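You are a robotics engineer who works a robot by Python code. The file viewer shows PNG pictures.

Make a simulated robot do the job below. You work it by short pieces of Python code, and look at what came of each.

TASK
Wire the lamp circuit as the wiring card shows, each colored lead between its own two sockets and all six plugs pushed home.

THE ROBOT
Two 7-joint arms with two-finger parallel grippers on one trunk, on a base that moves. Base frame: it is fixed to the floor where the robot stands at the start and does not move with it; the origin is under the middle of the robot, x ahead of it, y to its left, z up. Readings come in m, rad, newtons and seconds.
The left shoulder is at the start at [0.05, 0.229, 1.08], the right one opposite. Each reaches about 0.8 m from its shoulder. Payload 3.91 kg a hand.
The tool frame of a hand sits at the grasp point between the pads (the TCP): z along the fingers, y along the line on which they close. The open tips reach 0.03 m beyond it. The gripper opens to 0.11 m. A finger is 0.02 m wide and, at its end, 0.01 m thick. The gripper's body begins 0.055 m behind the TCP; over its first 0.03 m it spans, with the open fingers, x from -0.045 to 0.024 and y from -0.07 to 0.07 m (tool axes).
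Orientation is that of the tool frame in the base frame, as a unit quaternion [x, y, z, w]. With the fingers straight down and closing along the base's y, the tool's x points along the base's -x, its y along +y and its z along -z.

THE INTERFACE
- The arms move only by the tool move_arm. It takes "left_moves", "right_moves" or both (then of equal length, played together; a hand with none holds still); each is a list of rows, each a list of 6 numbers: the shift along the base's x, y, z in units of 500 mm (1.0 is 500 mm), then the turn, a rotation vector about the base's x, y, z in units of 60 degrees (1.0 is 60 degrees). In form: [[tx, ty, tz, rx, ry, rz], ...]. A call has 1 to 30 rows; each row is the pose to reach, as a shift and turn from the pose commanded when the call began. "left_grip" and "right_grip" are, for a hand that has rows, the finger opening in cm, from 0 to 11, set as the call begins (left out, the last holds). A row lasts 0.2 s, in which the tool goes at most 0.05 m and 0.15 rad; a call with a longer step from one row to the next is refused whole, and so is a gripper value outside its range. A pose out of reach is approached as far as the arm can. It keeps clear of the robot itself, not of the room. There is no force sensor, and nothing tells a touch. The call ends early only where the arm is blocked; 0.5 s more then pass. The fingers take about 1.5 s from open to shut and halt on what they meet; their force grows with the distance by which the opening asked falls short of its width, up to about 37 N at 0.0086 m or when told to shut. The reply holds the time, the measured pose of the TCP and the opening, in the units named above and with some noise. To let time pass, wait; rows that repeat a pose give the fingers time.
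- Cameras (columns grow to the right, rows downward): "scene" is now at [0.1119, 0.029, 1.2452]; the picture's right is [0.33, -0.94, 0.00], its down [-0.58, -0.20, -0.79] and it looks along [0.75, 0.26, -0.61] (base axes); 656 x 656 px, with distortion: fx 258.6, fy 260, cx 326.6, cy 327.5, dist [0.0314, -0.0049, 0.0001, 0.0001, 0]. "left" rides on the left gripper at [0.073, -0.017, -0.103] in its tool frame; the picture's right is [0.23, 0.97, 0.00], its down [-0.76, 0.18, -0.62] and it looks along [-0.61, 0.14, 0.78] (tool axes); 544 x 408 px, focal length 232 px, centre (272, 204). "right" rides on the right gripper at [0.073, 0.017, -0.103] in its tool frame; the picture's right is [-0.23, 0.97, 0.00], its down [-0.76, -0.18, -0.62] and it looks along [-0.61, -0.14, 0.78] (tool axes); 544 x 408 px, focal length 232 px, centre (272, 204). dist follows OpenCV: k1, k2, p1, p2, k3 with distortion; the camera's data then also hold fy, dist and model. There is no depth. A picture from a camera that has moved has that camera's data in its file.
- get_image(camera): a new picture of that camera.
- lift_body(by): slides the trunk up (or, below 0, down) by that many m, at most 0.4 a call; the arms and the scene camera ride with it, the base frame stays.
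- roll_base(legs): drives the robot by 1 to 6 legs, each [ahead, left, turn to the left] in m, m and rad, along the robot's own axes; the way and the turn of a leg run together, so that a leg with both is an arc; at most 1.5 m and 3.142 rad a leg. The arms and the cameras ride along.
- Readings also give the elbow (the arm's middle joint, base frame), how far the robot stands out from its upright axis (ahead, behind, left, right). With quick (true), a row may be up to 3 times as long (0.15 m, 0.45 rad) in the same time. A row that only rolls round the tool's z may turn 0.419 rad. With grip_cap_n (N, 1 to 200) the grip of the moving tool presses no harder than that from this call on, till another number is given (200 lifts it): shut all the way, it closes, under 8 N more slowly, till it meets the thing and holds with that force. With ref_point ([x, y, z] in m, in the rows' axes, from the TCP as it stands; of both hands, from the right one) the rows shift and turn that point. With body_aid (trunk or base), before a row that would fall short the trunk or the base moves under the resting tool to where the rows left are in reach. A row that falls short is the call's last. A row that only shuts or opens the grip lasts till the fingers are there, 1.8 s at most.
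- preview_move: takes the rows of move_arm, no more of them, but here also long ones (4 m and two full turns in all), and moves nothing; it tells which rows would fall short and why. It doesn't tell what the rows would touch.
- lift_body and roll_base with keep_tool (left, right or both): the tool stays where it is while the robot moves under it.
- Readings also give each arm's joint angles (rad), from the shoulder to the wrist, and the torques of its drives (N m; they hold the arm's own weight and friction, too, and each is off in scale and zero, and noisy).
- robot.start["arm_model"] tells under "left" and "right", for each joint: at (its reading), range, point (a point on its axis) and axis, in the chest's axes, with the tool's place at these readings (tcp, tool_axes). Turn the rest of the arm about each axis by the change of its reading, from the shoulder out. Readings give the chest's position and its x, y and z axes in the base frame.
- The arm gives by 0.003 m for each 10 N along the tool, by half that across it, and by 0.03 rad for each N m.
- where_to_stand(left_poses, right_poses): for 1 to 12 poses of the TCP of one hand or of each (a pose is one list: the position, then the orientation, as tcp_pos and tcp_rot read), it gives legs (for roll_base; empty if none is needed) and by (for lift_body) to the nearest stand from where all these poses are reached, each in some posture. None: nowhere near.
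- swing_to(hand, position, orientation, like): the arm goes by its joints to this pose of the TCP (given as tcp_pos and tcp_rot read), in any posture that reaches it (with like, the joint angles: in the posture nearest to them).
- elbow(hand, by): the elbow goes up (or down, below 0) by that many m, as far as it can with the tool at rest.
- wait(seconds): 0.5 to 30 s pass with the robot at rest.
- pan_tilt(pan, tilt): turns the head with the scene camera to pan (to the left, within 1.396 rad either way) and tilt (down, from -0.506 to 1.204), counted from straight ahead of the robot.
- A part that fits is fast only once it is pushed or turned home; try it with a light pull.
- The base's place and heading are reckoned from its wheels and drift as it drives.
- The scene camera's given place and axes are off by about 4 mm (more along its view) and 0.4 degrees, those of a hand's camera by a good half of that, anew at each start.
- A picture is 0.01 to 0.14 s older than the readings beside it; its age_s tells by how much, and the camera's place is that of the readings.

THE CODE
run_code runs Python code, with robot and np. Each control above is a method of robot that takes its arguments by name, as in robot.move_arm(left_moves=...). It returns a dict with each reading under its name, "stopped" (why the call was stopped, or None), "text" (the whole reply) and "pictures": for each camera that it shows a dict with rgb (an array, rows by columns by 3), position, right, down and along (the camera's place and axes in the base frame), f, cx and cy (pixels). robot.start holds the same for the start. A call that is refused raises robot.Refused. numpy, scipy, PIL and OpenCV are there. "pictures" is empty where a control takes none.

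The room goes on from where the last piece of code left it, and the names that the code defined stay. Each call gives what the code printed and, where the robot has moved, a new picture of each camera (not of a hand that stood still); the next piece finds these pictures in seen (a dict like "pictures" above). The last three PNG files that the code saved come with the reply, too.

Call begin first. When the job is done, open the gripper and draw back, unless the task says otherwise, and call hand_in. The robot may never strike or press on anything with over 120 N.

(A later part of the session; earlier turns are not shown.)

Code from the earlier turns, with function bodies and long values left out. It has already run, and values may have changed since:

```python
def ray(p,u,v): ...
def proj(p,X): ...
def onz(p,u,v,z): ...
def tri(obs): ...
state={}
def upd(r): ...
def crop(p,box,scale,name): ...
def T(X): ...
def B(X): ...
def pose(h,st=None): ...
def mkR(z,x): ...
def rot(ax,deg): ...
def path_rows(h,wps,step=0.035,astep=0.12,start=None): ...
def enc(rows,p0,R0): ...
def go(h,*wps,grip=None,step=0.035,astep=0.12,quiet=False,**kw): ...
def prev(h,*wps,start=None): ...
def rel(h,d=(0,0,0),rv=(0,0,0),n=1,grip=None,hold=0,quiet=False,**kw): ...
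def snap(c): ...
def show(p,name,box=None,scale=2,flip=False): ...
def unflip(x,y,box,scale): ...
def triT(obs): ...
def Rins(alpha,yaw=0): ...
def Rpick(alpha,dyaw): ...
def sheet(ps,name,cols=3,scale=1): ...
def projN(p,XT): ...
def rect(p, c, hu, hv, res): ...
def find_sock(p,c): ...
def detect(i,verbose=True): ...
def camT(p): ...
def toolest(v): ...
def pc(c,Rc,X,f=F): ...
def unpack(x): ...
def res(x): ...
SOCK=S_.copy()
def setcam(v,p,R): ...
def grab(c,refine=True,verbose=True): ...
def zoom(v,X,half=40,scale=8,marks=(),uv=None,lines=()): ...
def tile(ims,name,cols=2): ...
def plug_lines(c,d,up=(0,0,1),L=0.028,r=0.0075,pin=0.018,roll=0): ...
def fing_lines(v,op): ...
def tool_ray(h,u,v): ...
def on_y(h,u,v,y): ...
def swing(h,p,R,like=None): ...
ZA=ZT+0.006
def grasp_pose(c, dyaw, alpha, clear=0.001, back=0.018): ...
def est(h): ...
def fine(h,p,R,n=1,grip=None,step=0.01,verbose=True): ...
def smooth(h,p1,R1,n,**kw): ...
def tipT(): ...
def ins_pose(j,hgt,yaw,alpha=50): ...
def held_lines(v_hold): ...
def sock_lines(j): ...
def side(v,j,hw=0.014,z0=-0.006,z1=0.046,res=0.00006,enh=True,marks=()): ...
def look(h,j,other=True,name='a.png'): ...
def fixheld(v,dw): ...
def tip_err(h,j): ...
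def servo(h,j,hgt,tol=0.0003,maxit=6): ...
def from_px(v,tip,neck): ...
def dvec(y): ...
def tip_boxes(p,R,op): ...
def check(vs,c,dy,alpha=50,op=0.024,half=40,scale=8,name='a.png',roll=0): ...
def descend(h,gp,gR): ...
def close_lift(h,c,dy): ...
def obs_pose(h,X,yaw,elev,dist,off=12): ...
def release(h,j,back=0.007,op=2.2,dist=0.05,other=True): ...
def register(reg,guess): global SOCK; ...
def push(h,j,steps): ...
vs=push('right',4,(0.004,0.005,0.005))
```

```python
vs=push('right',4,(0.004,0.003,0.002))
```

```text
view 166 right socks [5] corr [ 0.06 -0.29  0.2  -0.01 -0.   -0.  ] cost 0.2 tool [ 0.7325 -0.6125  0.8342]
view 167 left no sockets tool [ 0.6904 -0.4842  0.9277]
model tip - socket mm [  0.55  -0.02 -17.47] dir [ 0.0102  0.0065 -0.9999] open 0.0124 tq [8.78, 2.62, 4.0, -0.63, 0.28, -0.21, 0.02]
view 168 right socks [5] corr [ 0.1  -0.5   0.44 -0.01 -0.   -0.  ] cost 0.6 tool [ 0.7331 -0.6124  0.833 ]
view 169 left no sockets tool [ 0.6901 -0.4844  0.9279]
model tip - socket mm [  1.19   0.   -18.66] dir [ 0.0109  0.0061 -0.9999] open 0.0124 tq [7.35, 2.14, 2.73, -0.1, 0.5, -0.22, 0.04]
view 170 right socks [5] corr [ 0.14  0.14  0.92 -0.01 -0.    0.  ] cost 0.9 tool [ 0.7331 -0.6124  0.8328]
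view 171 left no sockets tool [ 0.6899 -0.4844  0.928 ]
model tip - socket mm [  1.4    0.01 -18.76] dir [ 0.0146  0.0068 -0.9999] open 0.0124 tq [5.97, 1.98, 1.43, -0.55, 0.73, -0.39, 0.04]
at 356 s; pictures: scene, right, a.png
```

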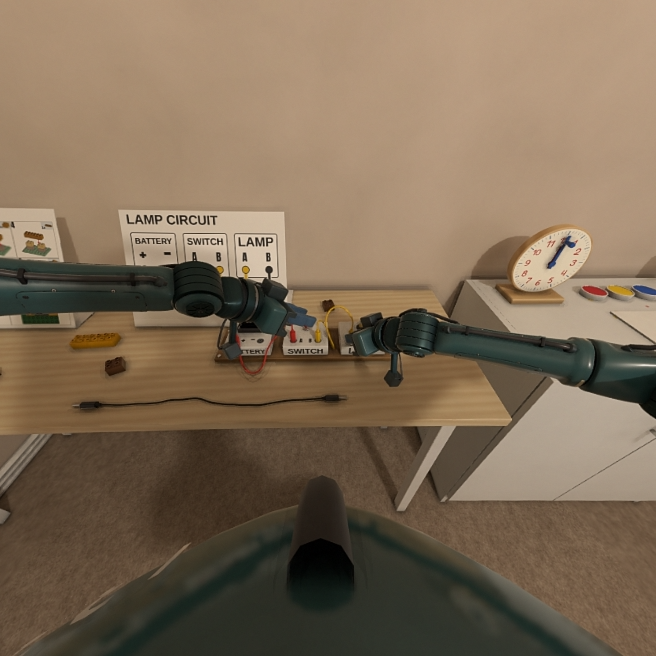

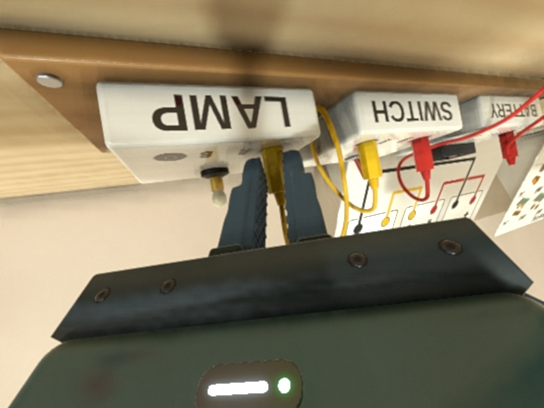

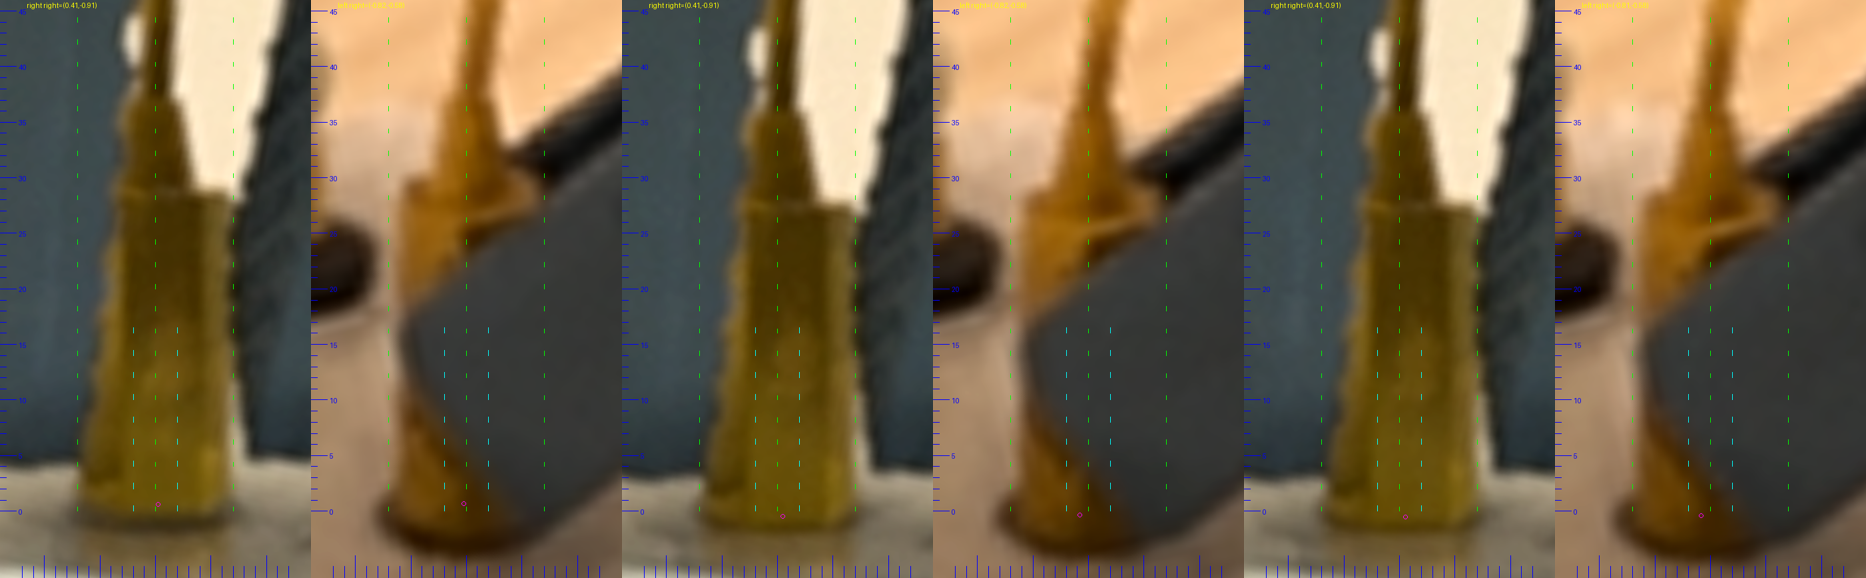

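```python
release('right',4,back=0.007)
go('left',([0.62,-0.40,0.98],Rins(50,-50)),([0.56,-0.26,1.02],Rins(30,-30)))
go('right',([0.66,-0.66,0.93],Rins(45,35)),([0.62,-0.62,0.95],Rins(0,80)))
s1=grab('scene');a=grab('right')
tile([zoom(s1,None,100,6,uv=(300,350))],'b.png',1)
```

```text
right pos [ 0.7333 -0.6122  0.8321] open 0.0124 tq [10.21, 1.73, 5.52, 0.75, 0.14, 0.2, 0.04]
right pos [ 0.7324 -0.6129  0.8326] open 0.0223 tq [12.48, 1.48, 7.25, 0.69, -0.29, 0.58, 0.07]
right pos [ 0.6996 -0.6311  0.8636] open 0.0223 tq [11.96, 2.61, 7.23, 0.84, -0.22, 0.54, 0.01]
view 172 right socks [5] corr [ 0.25 -0.36  0.73 -0.01 -0.01 -0.  ] cost 0.9 tool [ 0.6998 -0.6326  0.8642]
view 173 left socks [5] corr [-0.22 -0.28  0.34 -0.03  0.   -0.02] cost 0.4 tool [ 0.6907 -0.4847  0.9277]
left pos [ 0.5569 -0.2596  1.024 ] err mm [-3.1  0.4  4. ] rot err deg [-0.17 -0.16  0.07] open 0.0223 q [2.231, 1.449, -1.81, 2.316, 1.716, -1.333, 0.396]
right pos [ 0.6205 -0.6199  0.9526] err mm [0.5 0.1 2.6] rot err deg [ 0.21 -0.14  0.19] open 0.0223 q [1.766, 0.51, -1.606, 1.738, 1.747, -1.597, -0.187]
view 174 scene
view 175 right socks [5] corr [-0.32 -0.23 -0.22 -0.01  0.02 -0.01] cost 0.3 tool [ 0.6197 -0.6204  0.9525]
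at 365 s; pictures: scene, right, left, a.png, b.png
```

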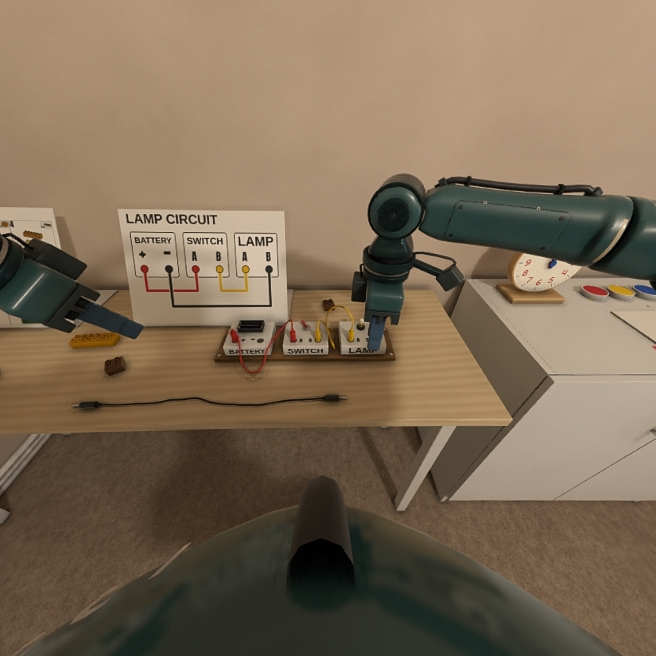

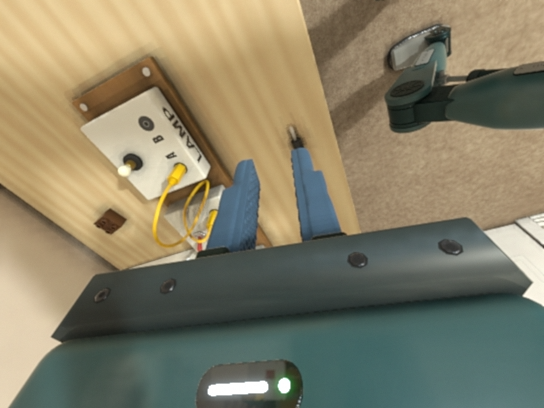

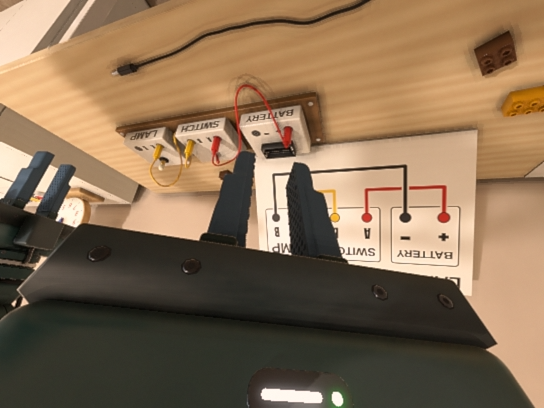

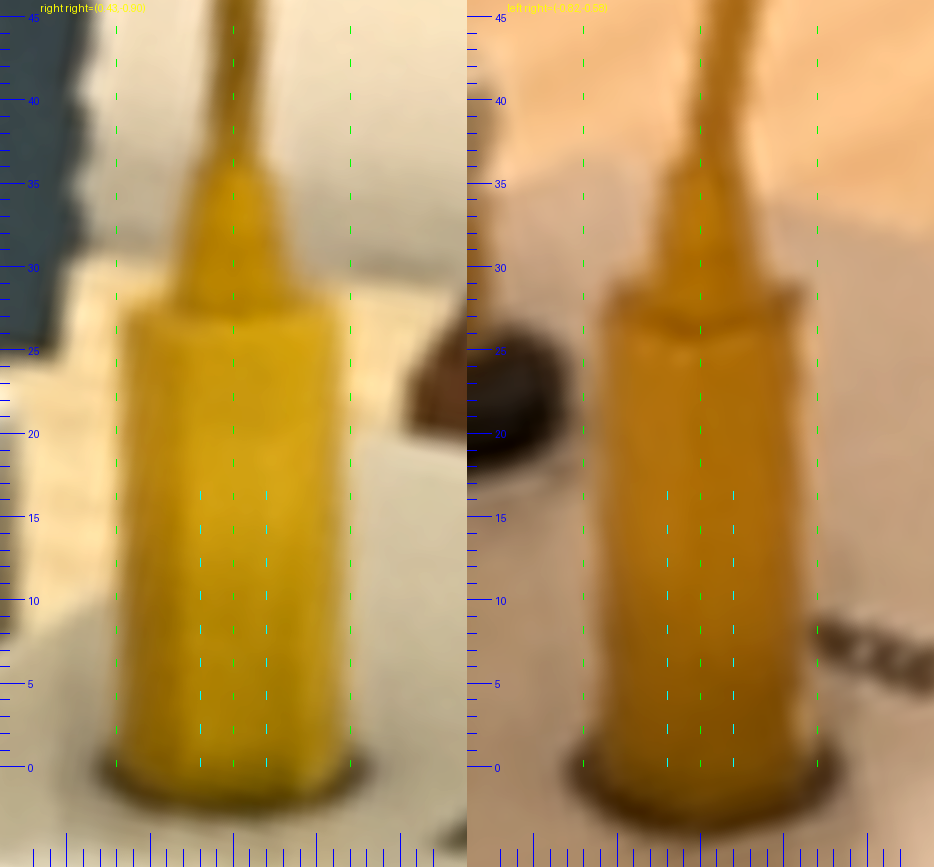

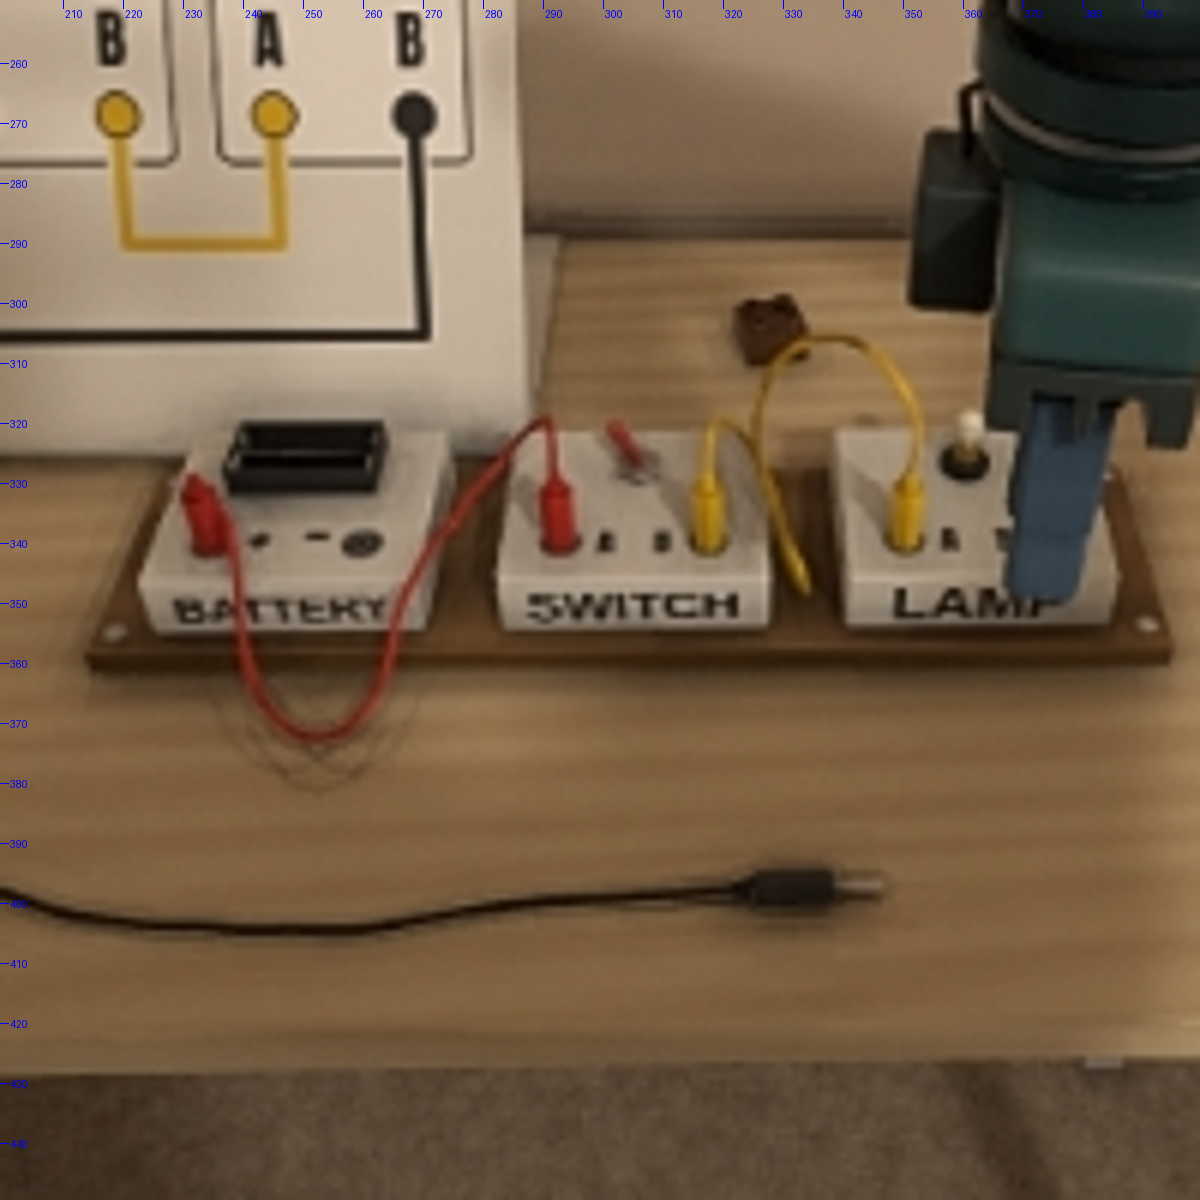

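```python
go('right',([0.55,-0.76,1.02],Rins(10,60)))
c=T(onz(s1,89,405,ZA));print(c);dy=90
gp,gR=grasp_pose(c,dy,50)
WP=[([0.58,-0.14,0.97],Rins(0,-70)),([0.60,-0.08,0.92],Rpick(75,90)),(gp+[0,0,0.07],gR)]
prev('left',*WP,(gp,gR))
```

```text
right pos [ 0.5481 -0.7612  1.0218] err mm [-1.9 -1.2  1.8] rot err deg [-0.41  0.09  0.02] open 0.0223 q [1.894, 1.103, -1.471, 2.1, 1.901, -1.655, -0.019]
[ 0.6132 -0.0461  0.767 ]
every row is in reach
at 367 s; pictures: scene, right
```

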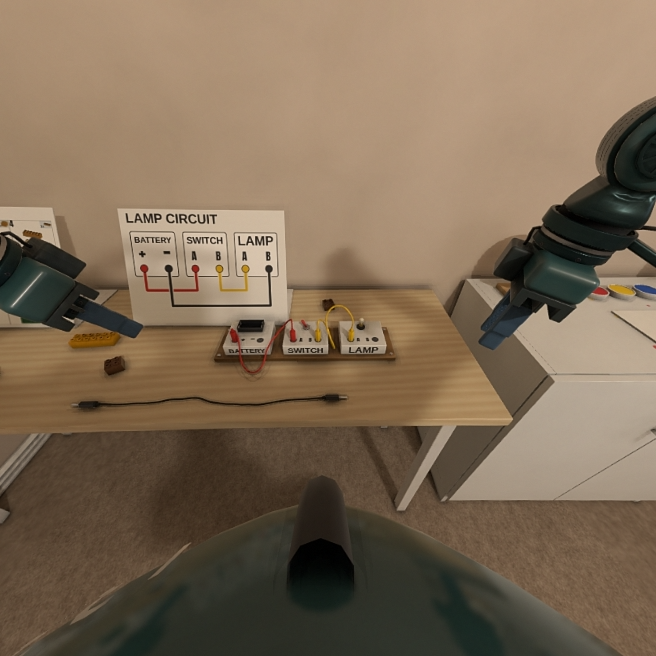

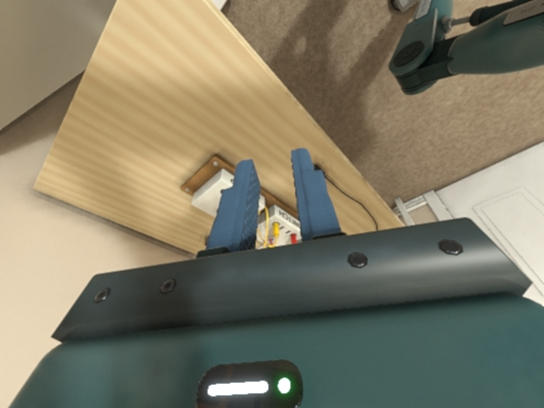

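```python
go('left',*WP,grip=2.6,step=0.025,astep=0.1)
a=grab('left');check([a],c,dy,op=0)
```

```text
left pos [ 0.6155 -0.0625  0.8584] err mm [ 2.3 -0.5 -2.2] rot err deg [ 0.19  0.15 -0.17] open 0.0261 q [1.894, 1.114, -2.206, 1.812, 1.096, -1.667, -0.84]
view 176 left no sockets tool [ 0.6161 -0.0627  0.8591]
at 371 s; pictures: scene, left, a.png
```

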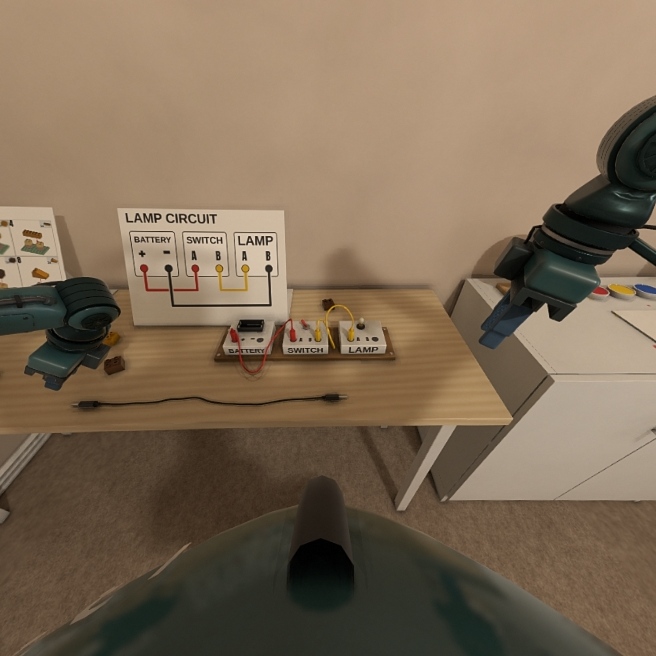

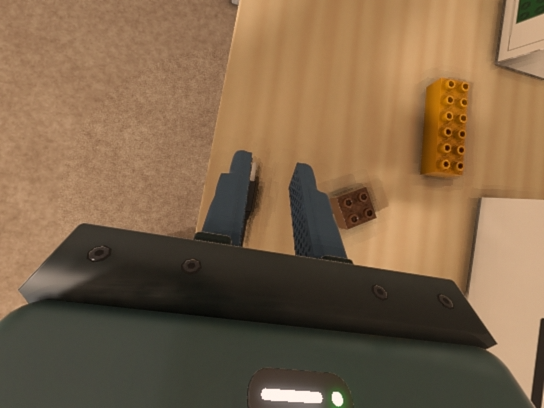

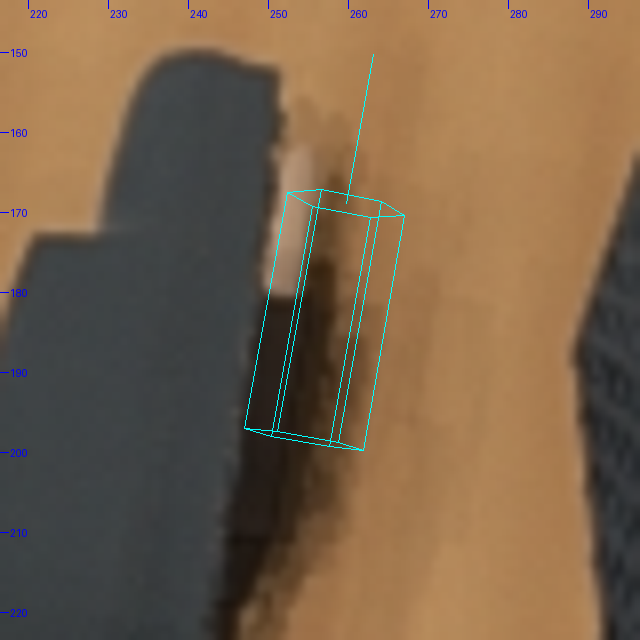

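```python
t=T(onz(a,253.7,161.5,ZA));c=t-dvec(90)*0.032;print(c)
gp,gR=grasp_pose(c,dy,50,back=0.0185)
fine('left',gp+[0,0,0.02],gR,n=1)
b0=grab('left');check([a,b0],c,dy)
```

```text
[ 0.6064 -0.0584  0.767 ]
left at [ 0.6053 -0.076   0.8108] err mm [-1.1 -1.4  0.1] rot [-0.29  0.18  0.17] open 0.0261 tq [11.98, -0.92, 5.72, -0.04, -0.46, -0.42, 0.11]
view 177 left no sockets tool [ 0.6053 -0.076   0.8108]
at 373 s; pictures: scene, left, a.png
```

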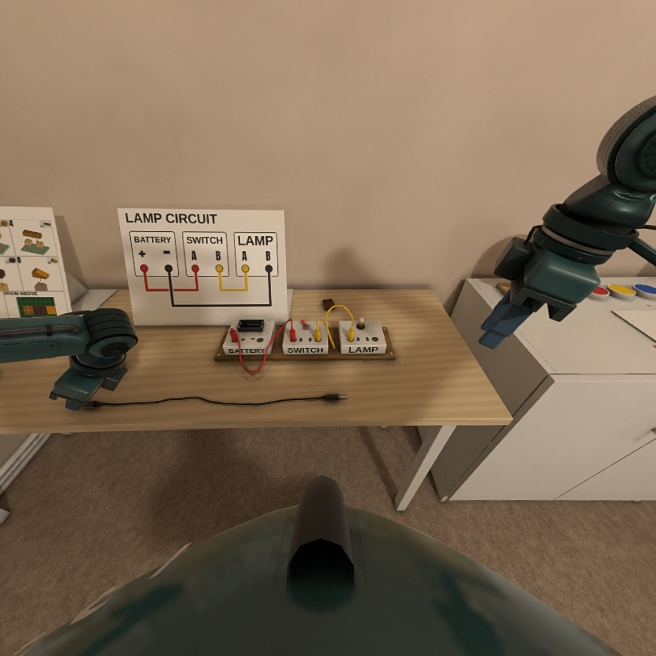

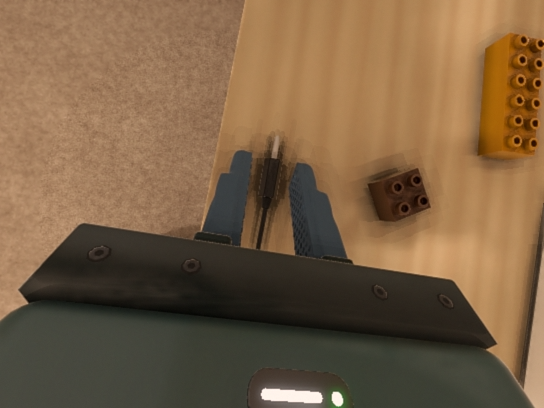

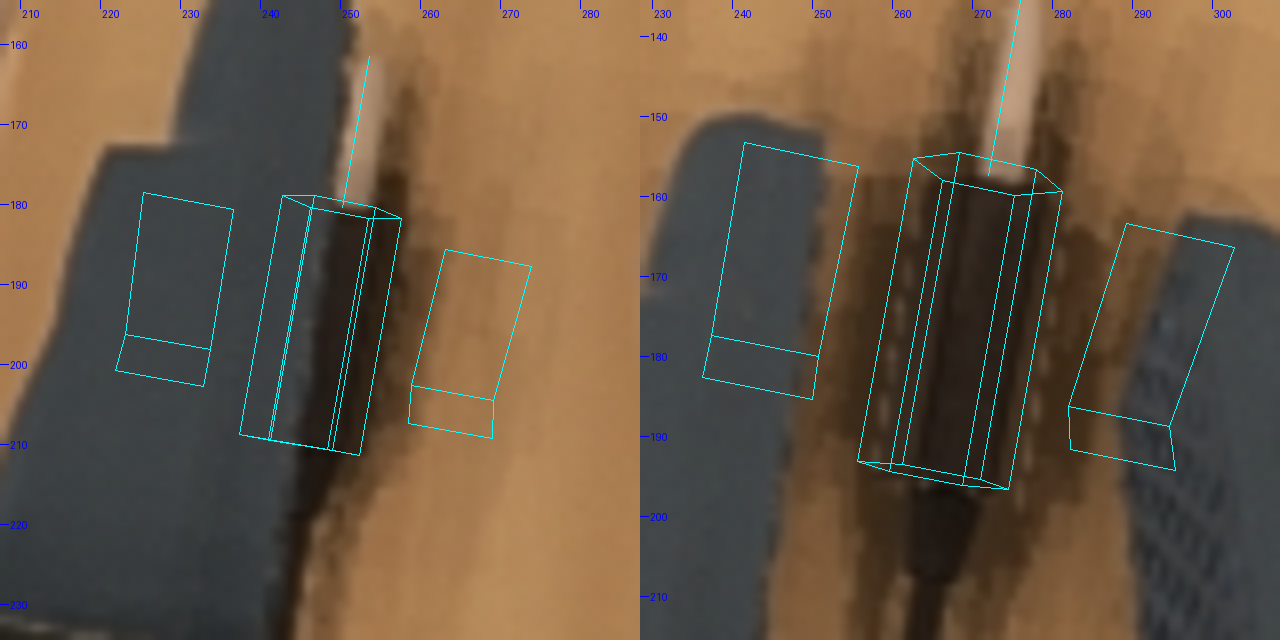

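```python
c=c+[0.0013,-0.0014,0]
gp,gR=grasp_pose(c,dy,50,back=0.0185)
b=descend('left',gp,gR)
bb=dict(b);bb['rgb']=(255*(b['rgb']/255.)**0.6).astype(np.uint8)
check([bb],c,dy)
```

```text
err [1.2641 0.7628 2.0608]
left pos [ 0.606  -0.0763  0.7903] open 0.0261 tq [12.91, -0.57, 5.53, 0.09, -0.37, -0.38, 0.04]
view 180 left no sockets tool [ 0.6067 -0.0765  0.7899]
err [-0.9686 -0.3812 -0.6953] [-0.2745  0.2256  0.1696]
at 375 s; pictures: scene, left, a.png
```

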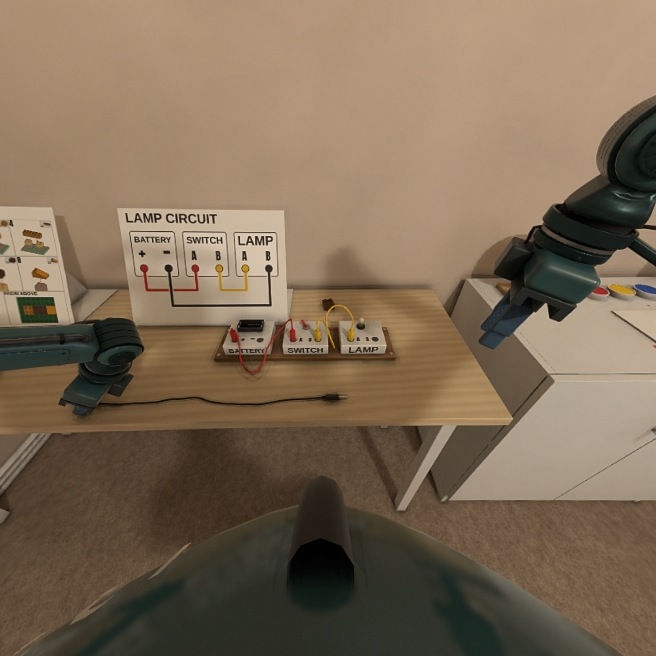

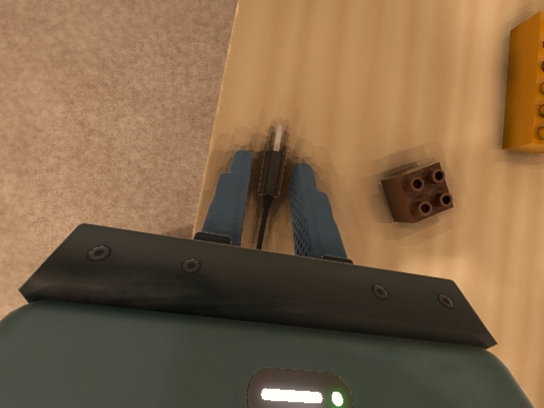

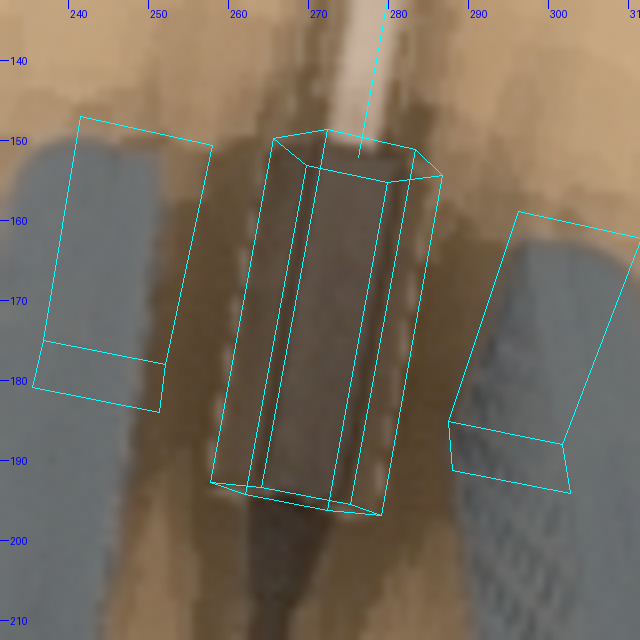

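```python
c=c+[-0.0007,-0.0003,0]
g1,g2=close_lift('left',c,dy)
WP=[([0.607,-0.10,0.88],gR),([0.61,-0.15,0.93],Rins(0,-90)),([0.615,-0.21,0.93],Rins(50,-80)),([0.63,-0.29,0.90],Rins(50,-65))]
p,R=ins_pose(1,0.012,-58)
prev('left',*WP,(p,R))
if 0.011<state['left_opening']<0.0135:
    go('left',*WP,step=0.015,astep=0.09)
s1=grab('scene');tile([zoom(s1,None,110,5,uv=(270,350))],'b.png',1)
```

```text
left pos [ 0.6059 -0.0764  0.7903] open 0.0122 tq [12.29, -0.38, 5.67, -0.3, -0.39, -0.4, 0.06]
view 181 left no sockets tool [ 0.6066 -0.0758  0.7904]
{'c': array([-0.003 ,  0.    ,  0.0281]), 'd': array([0.7675, 0.    , 0.641 ])}
left pos [ 0.6069 -0.076   0.8114] open 0.0122 tq [12.4, -0.24, 5.78, -0.18, -0.31, -0.44, 0.04]
view 182 left no sockets tool [ 0.6075 -0.0767  0.811 ]
every row is in reach
left pos [ 0.63   -0.2909  0.8985] err mm [-0.  -0.9 -1.5] rot err deg [ 0.17  0.14 -0.2 ] open 0.0122 q [1.632, 1.356, -1.834, 1.972, 2.131, -0.674, -0.855]
view 183 scene
at 385 s; pictures: scene, left, a.png, b.png
```

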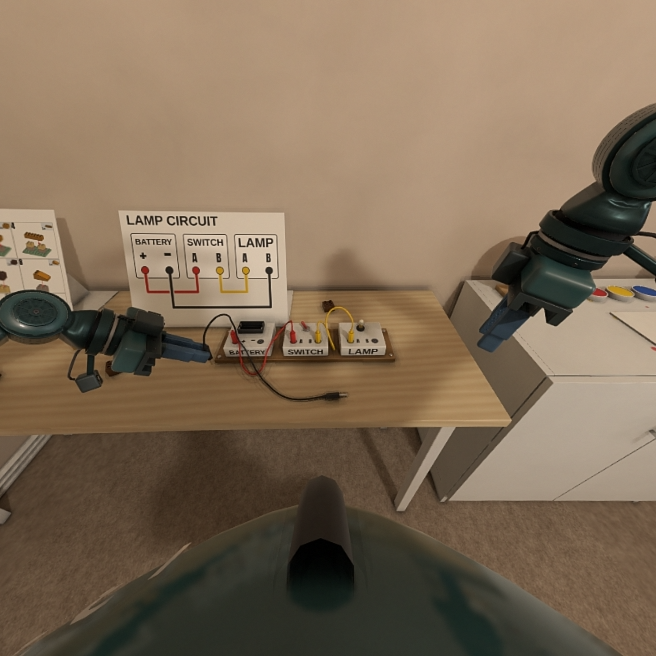

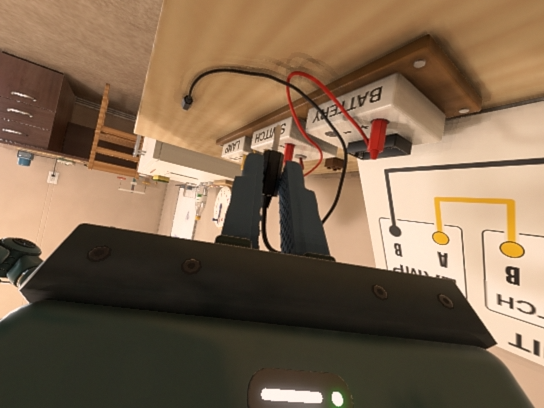

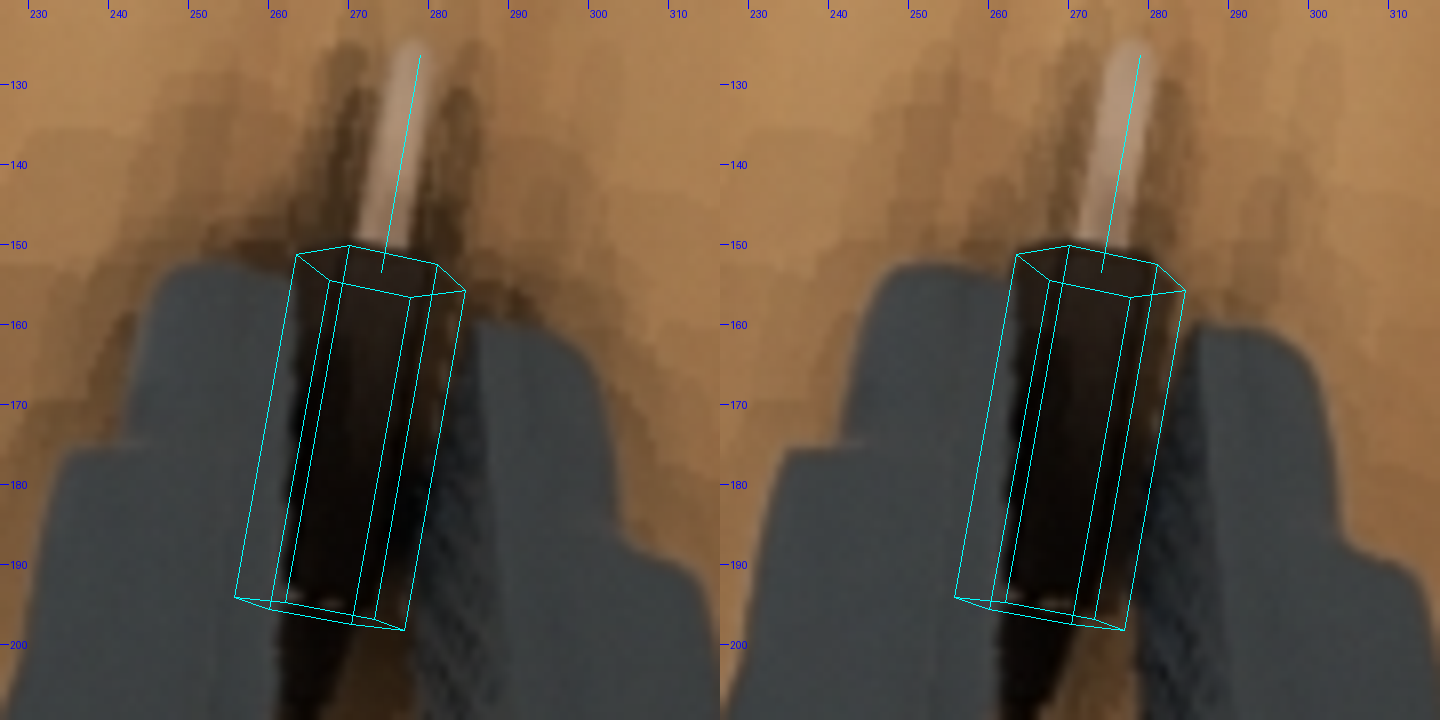

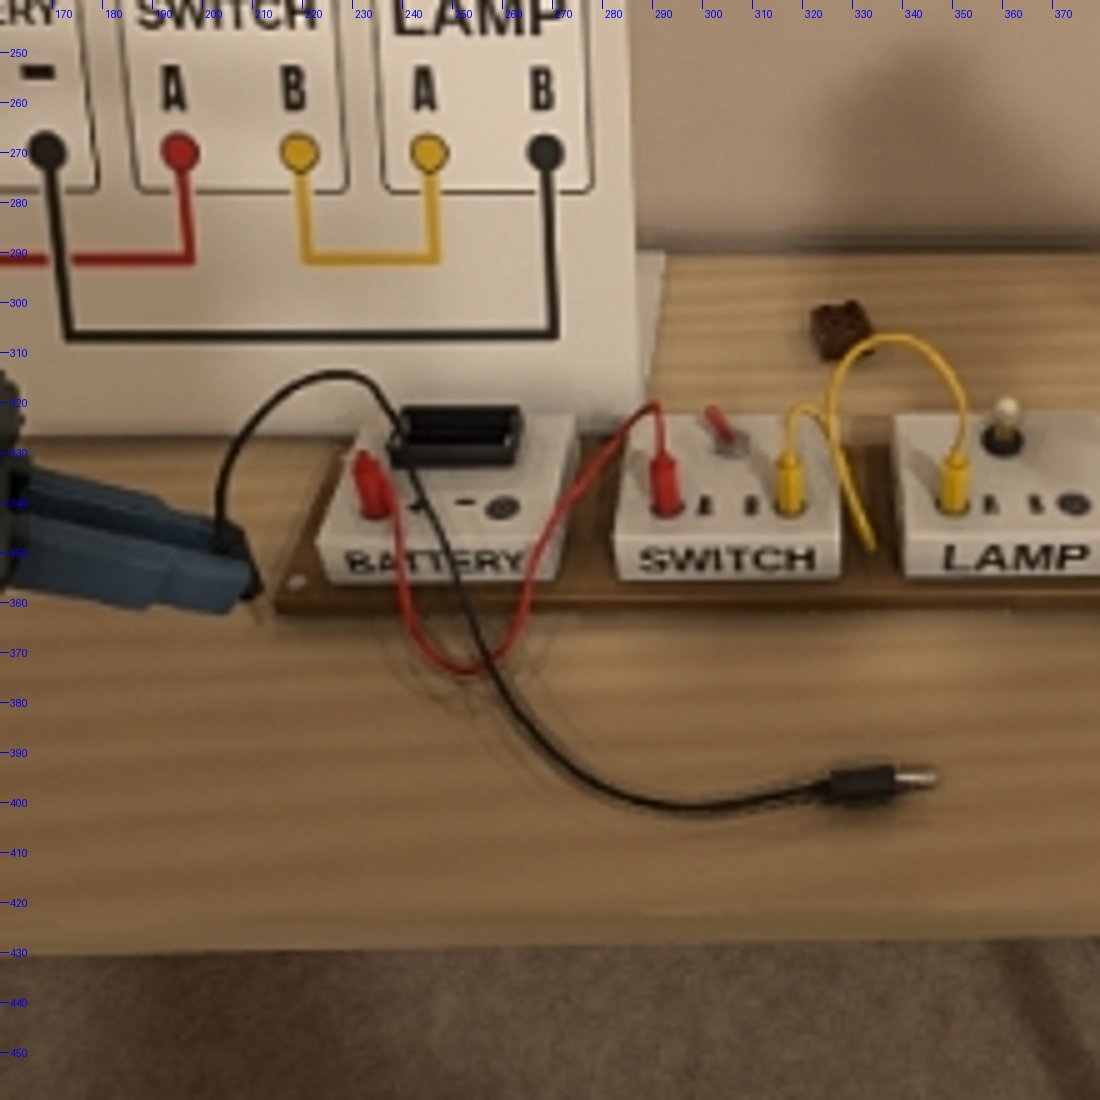

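```python
go('left',([0.645,-0.375,0.90],Rins(50,-68)),([0.70,-0.372,0.89],Rins(50,-62)),step=0.008,astep=0.04)
OB=obs_pose('right',SOCK[1]+[0,0,0.01],35,24,0.32);print(OB[0])
prev('right',(OB[0]+[-0.05,-0.08,0.05],OB[1]),OB)
go('right',(OB[0]+[-0.05,-0.08,0.05],OB[1]),step=0.025)
s1=grab('scene');r1=grab('right');tile([zoom(s1,None,70,5,uv=(280,350)),zoom(r1,[0.72,-0.42,0.83],88,4).rotate(180)],'b.png',2)
```

```text
left pos [ 0.7008 -0.3707  0.8907] err mm [0.8 1.3 0.7] rot err deg [ 0.03 -0.19 -0.01] open 0.0122 q [1.672, 1.005, -1.918, 1.798, 2.025, -0.494, -0.597]
[ 0.6247 -0.4898  0.9421]
every row is in reach
right pos [ 0.5768 -0.571   0.9921] err mm [ 2.1 -1.2  0. ] rot err deg [0.24 0.13 0.29] open 0.0223 q [1.602, 0.768, -1.532, 2.44, 0.768, -1.162, 1.225]
view 184 scene
view 185 right socks [1, 5] corr [-0.44 -1.58 -0.59  0.01  0.05 -0.09] cost 3.2 tool [ 0.5764 -0.5721  0.9909]
at 391 s; pictures: scene, right, left, b.png
```

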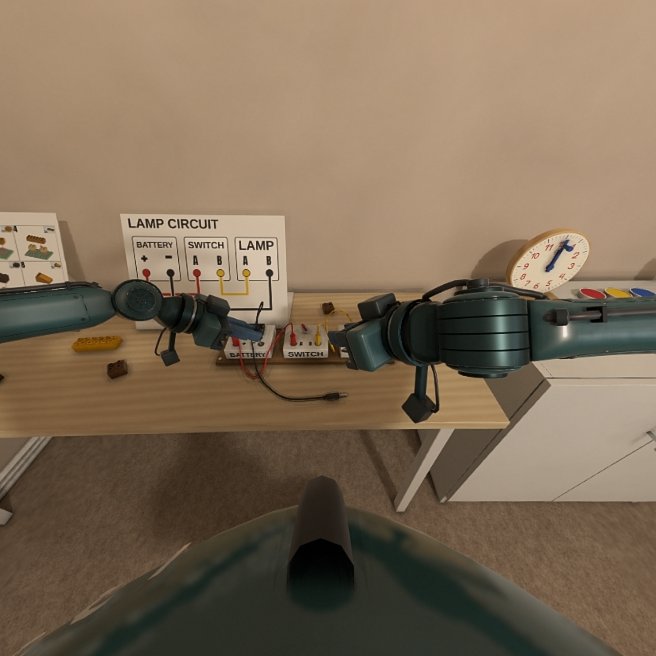

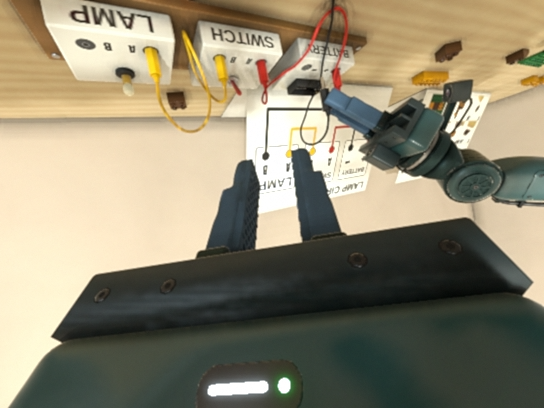

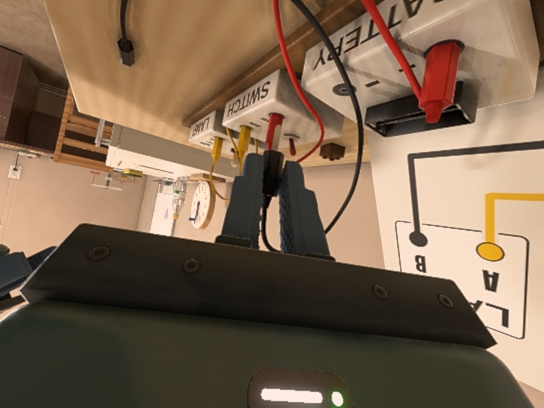

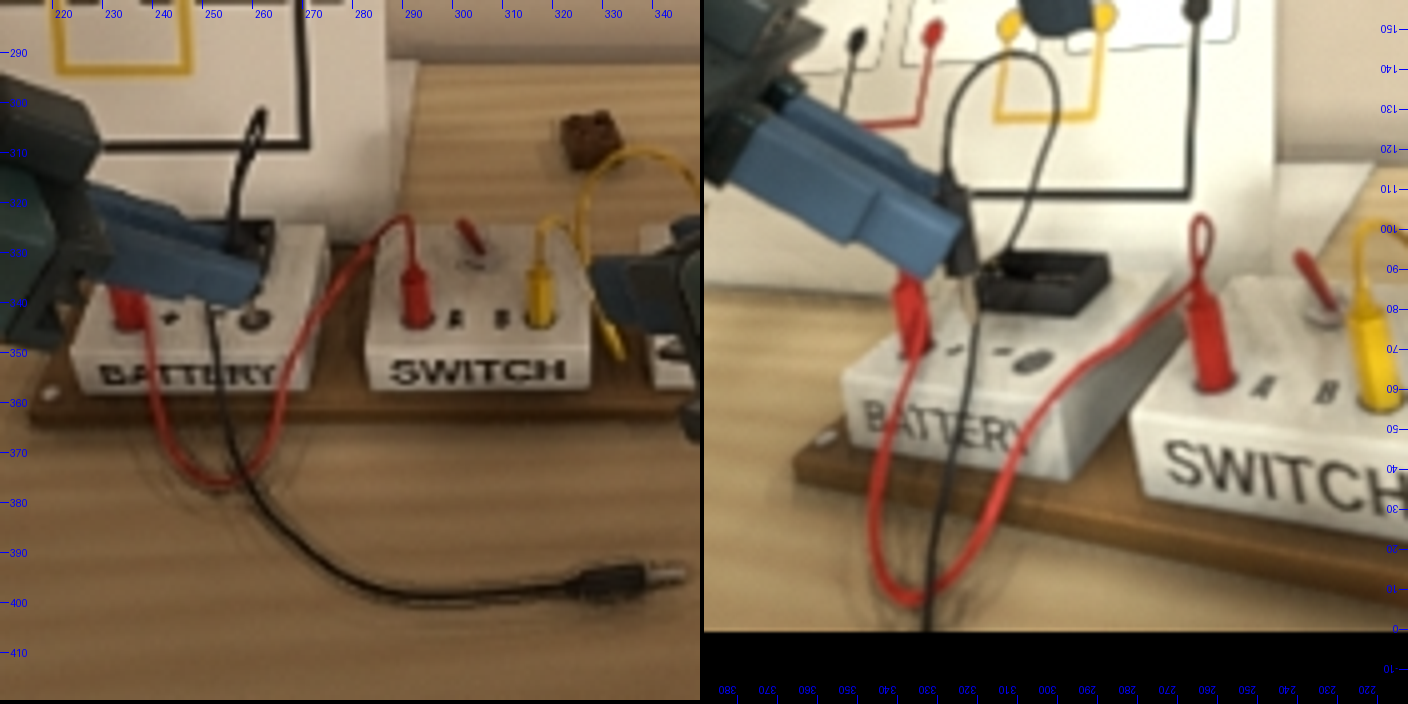

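```python
go('left',([0.70,-0.36,0.96],Rins(50,-80)),([0.74,-0.37,1.01],Rins(50,-90)),step=0.008,astep=0.04)
upd(robot.wait(seconds=1))
s1=grab('scene');r1=grab('right');tile([zoom(s1,None,88,4,uv=(280,320)),zoom(r1,[0.72,-0.42,0.90],117,3).rotate(180)],'b.png',2)
```

```text
left pos [ 0.7385 -0.3707  1.0097] err mm [-1.5 -0.7 -0.3] rot err deg [ 0.04  0.18 -0.41] open 0.0122 q [1.669, 0.773, -1.583, 1.255, 2.41, -1.253, -1.176]
view 186 scene
view 187 right socks [1, 5] corr [-0.34 -1.57 -0.37 -0.02  0.04 -0.05] cost 2.5 tool [ 0.5768 -0.5722  0.9913]
at 396 s; pictures: scene, left, b.png
```

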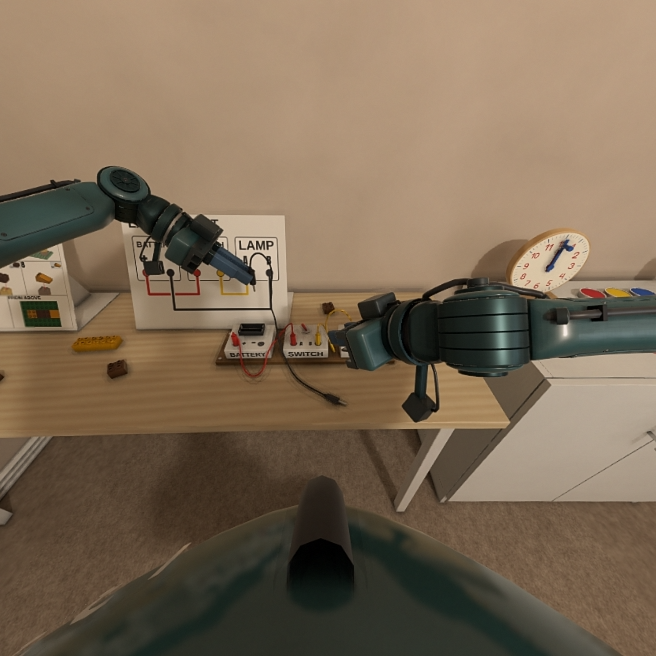

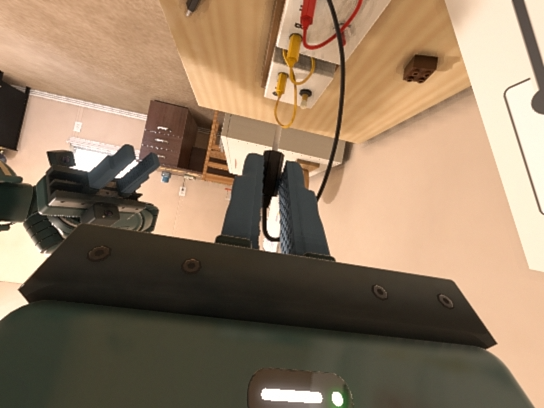

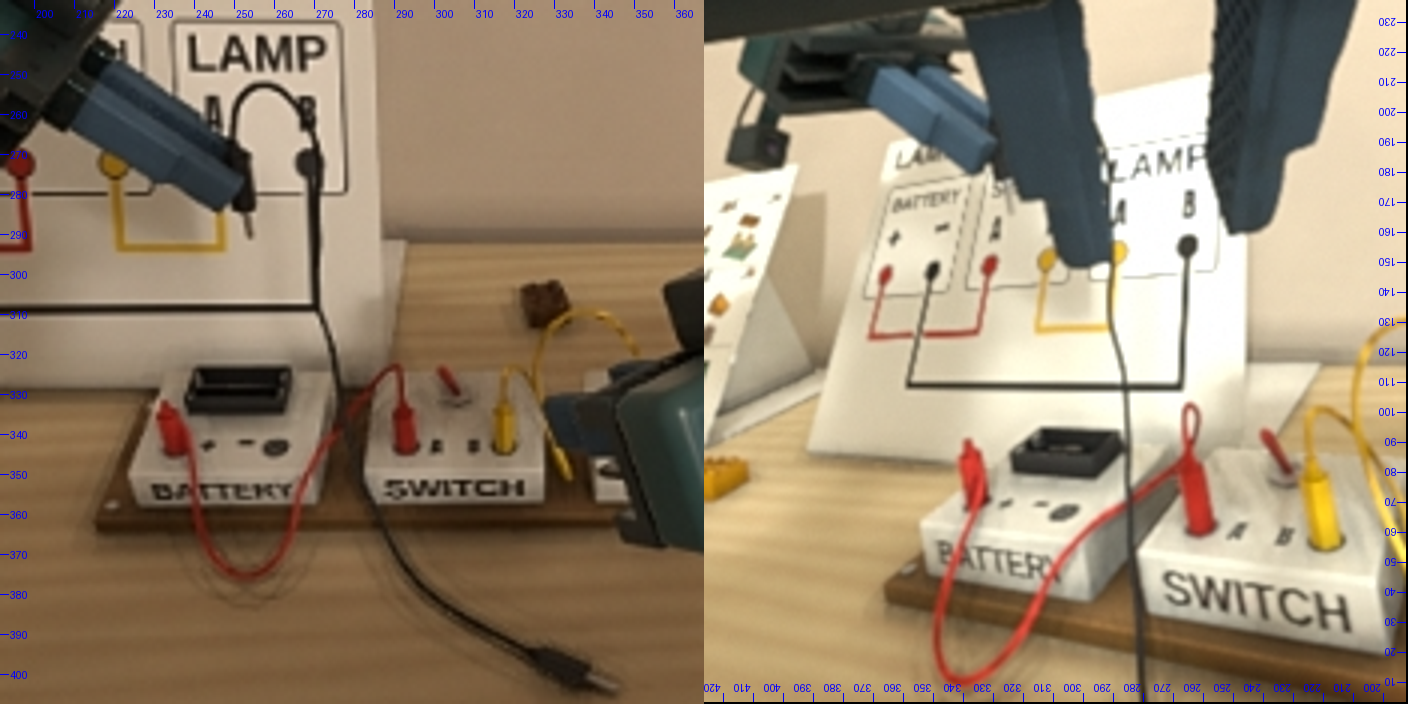

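```python
p,R=ins_pose(1,0.04,-66)
go('left',([0.735,-0.372,0.95],Rins(50,-80)),(p,R),step=0.006,astep=0.04)
s1=grab('scene');r1=grab('right');tile([zoom(s1,None,70,5,uv=(280,350)),zoom(r1,[0.72,-0.42,0.85],88,4).rotate(180)],'b.png',2)
```

```text
left pos [ 0.7456 -0.3593  0.8912] err mm [ 2.1 -0.2  0.5] rot err deg [-0.08  0.14 -0.14] open 0.0122 q [1.524, 0.915, -1.733, 1.531, 2.203, -0.674, -0.887]
view 188 scene
view 189 right socks [1, 5] corr [-0.3  -1.6  -0.42 -0.01  0.04 -0.06] cost 2.6 tool [ 0.5769 -0.5722  0.9913]
at 401 s; pictures: scene, left, b.png
```

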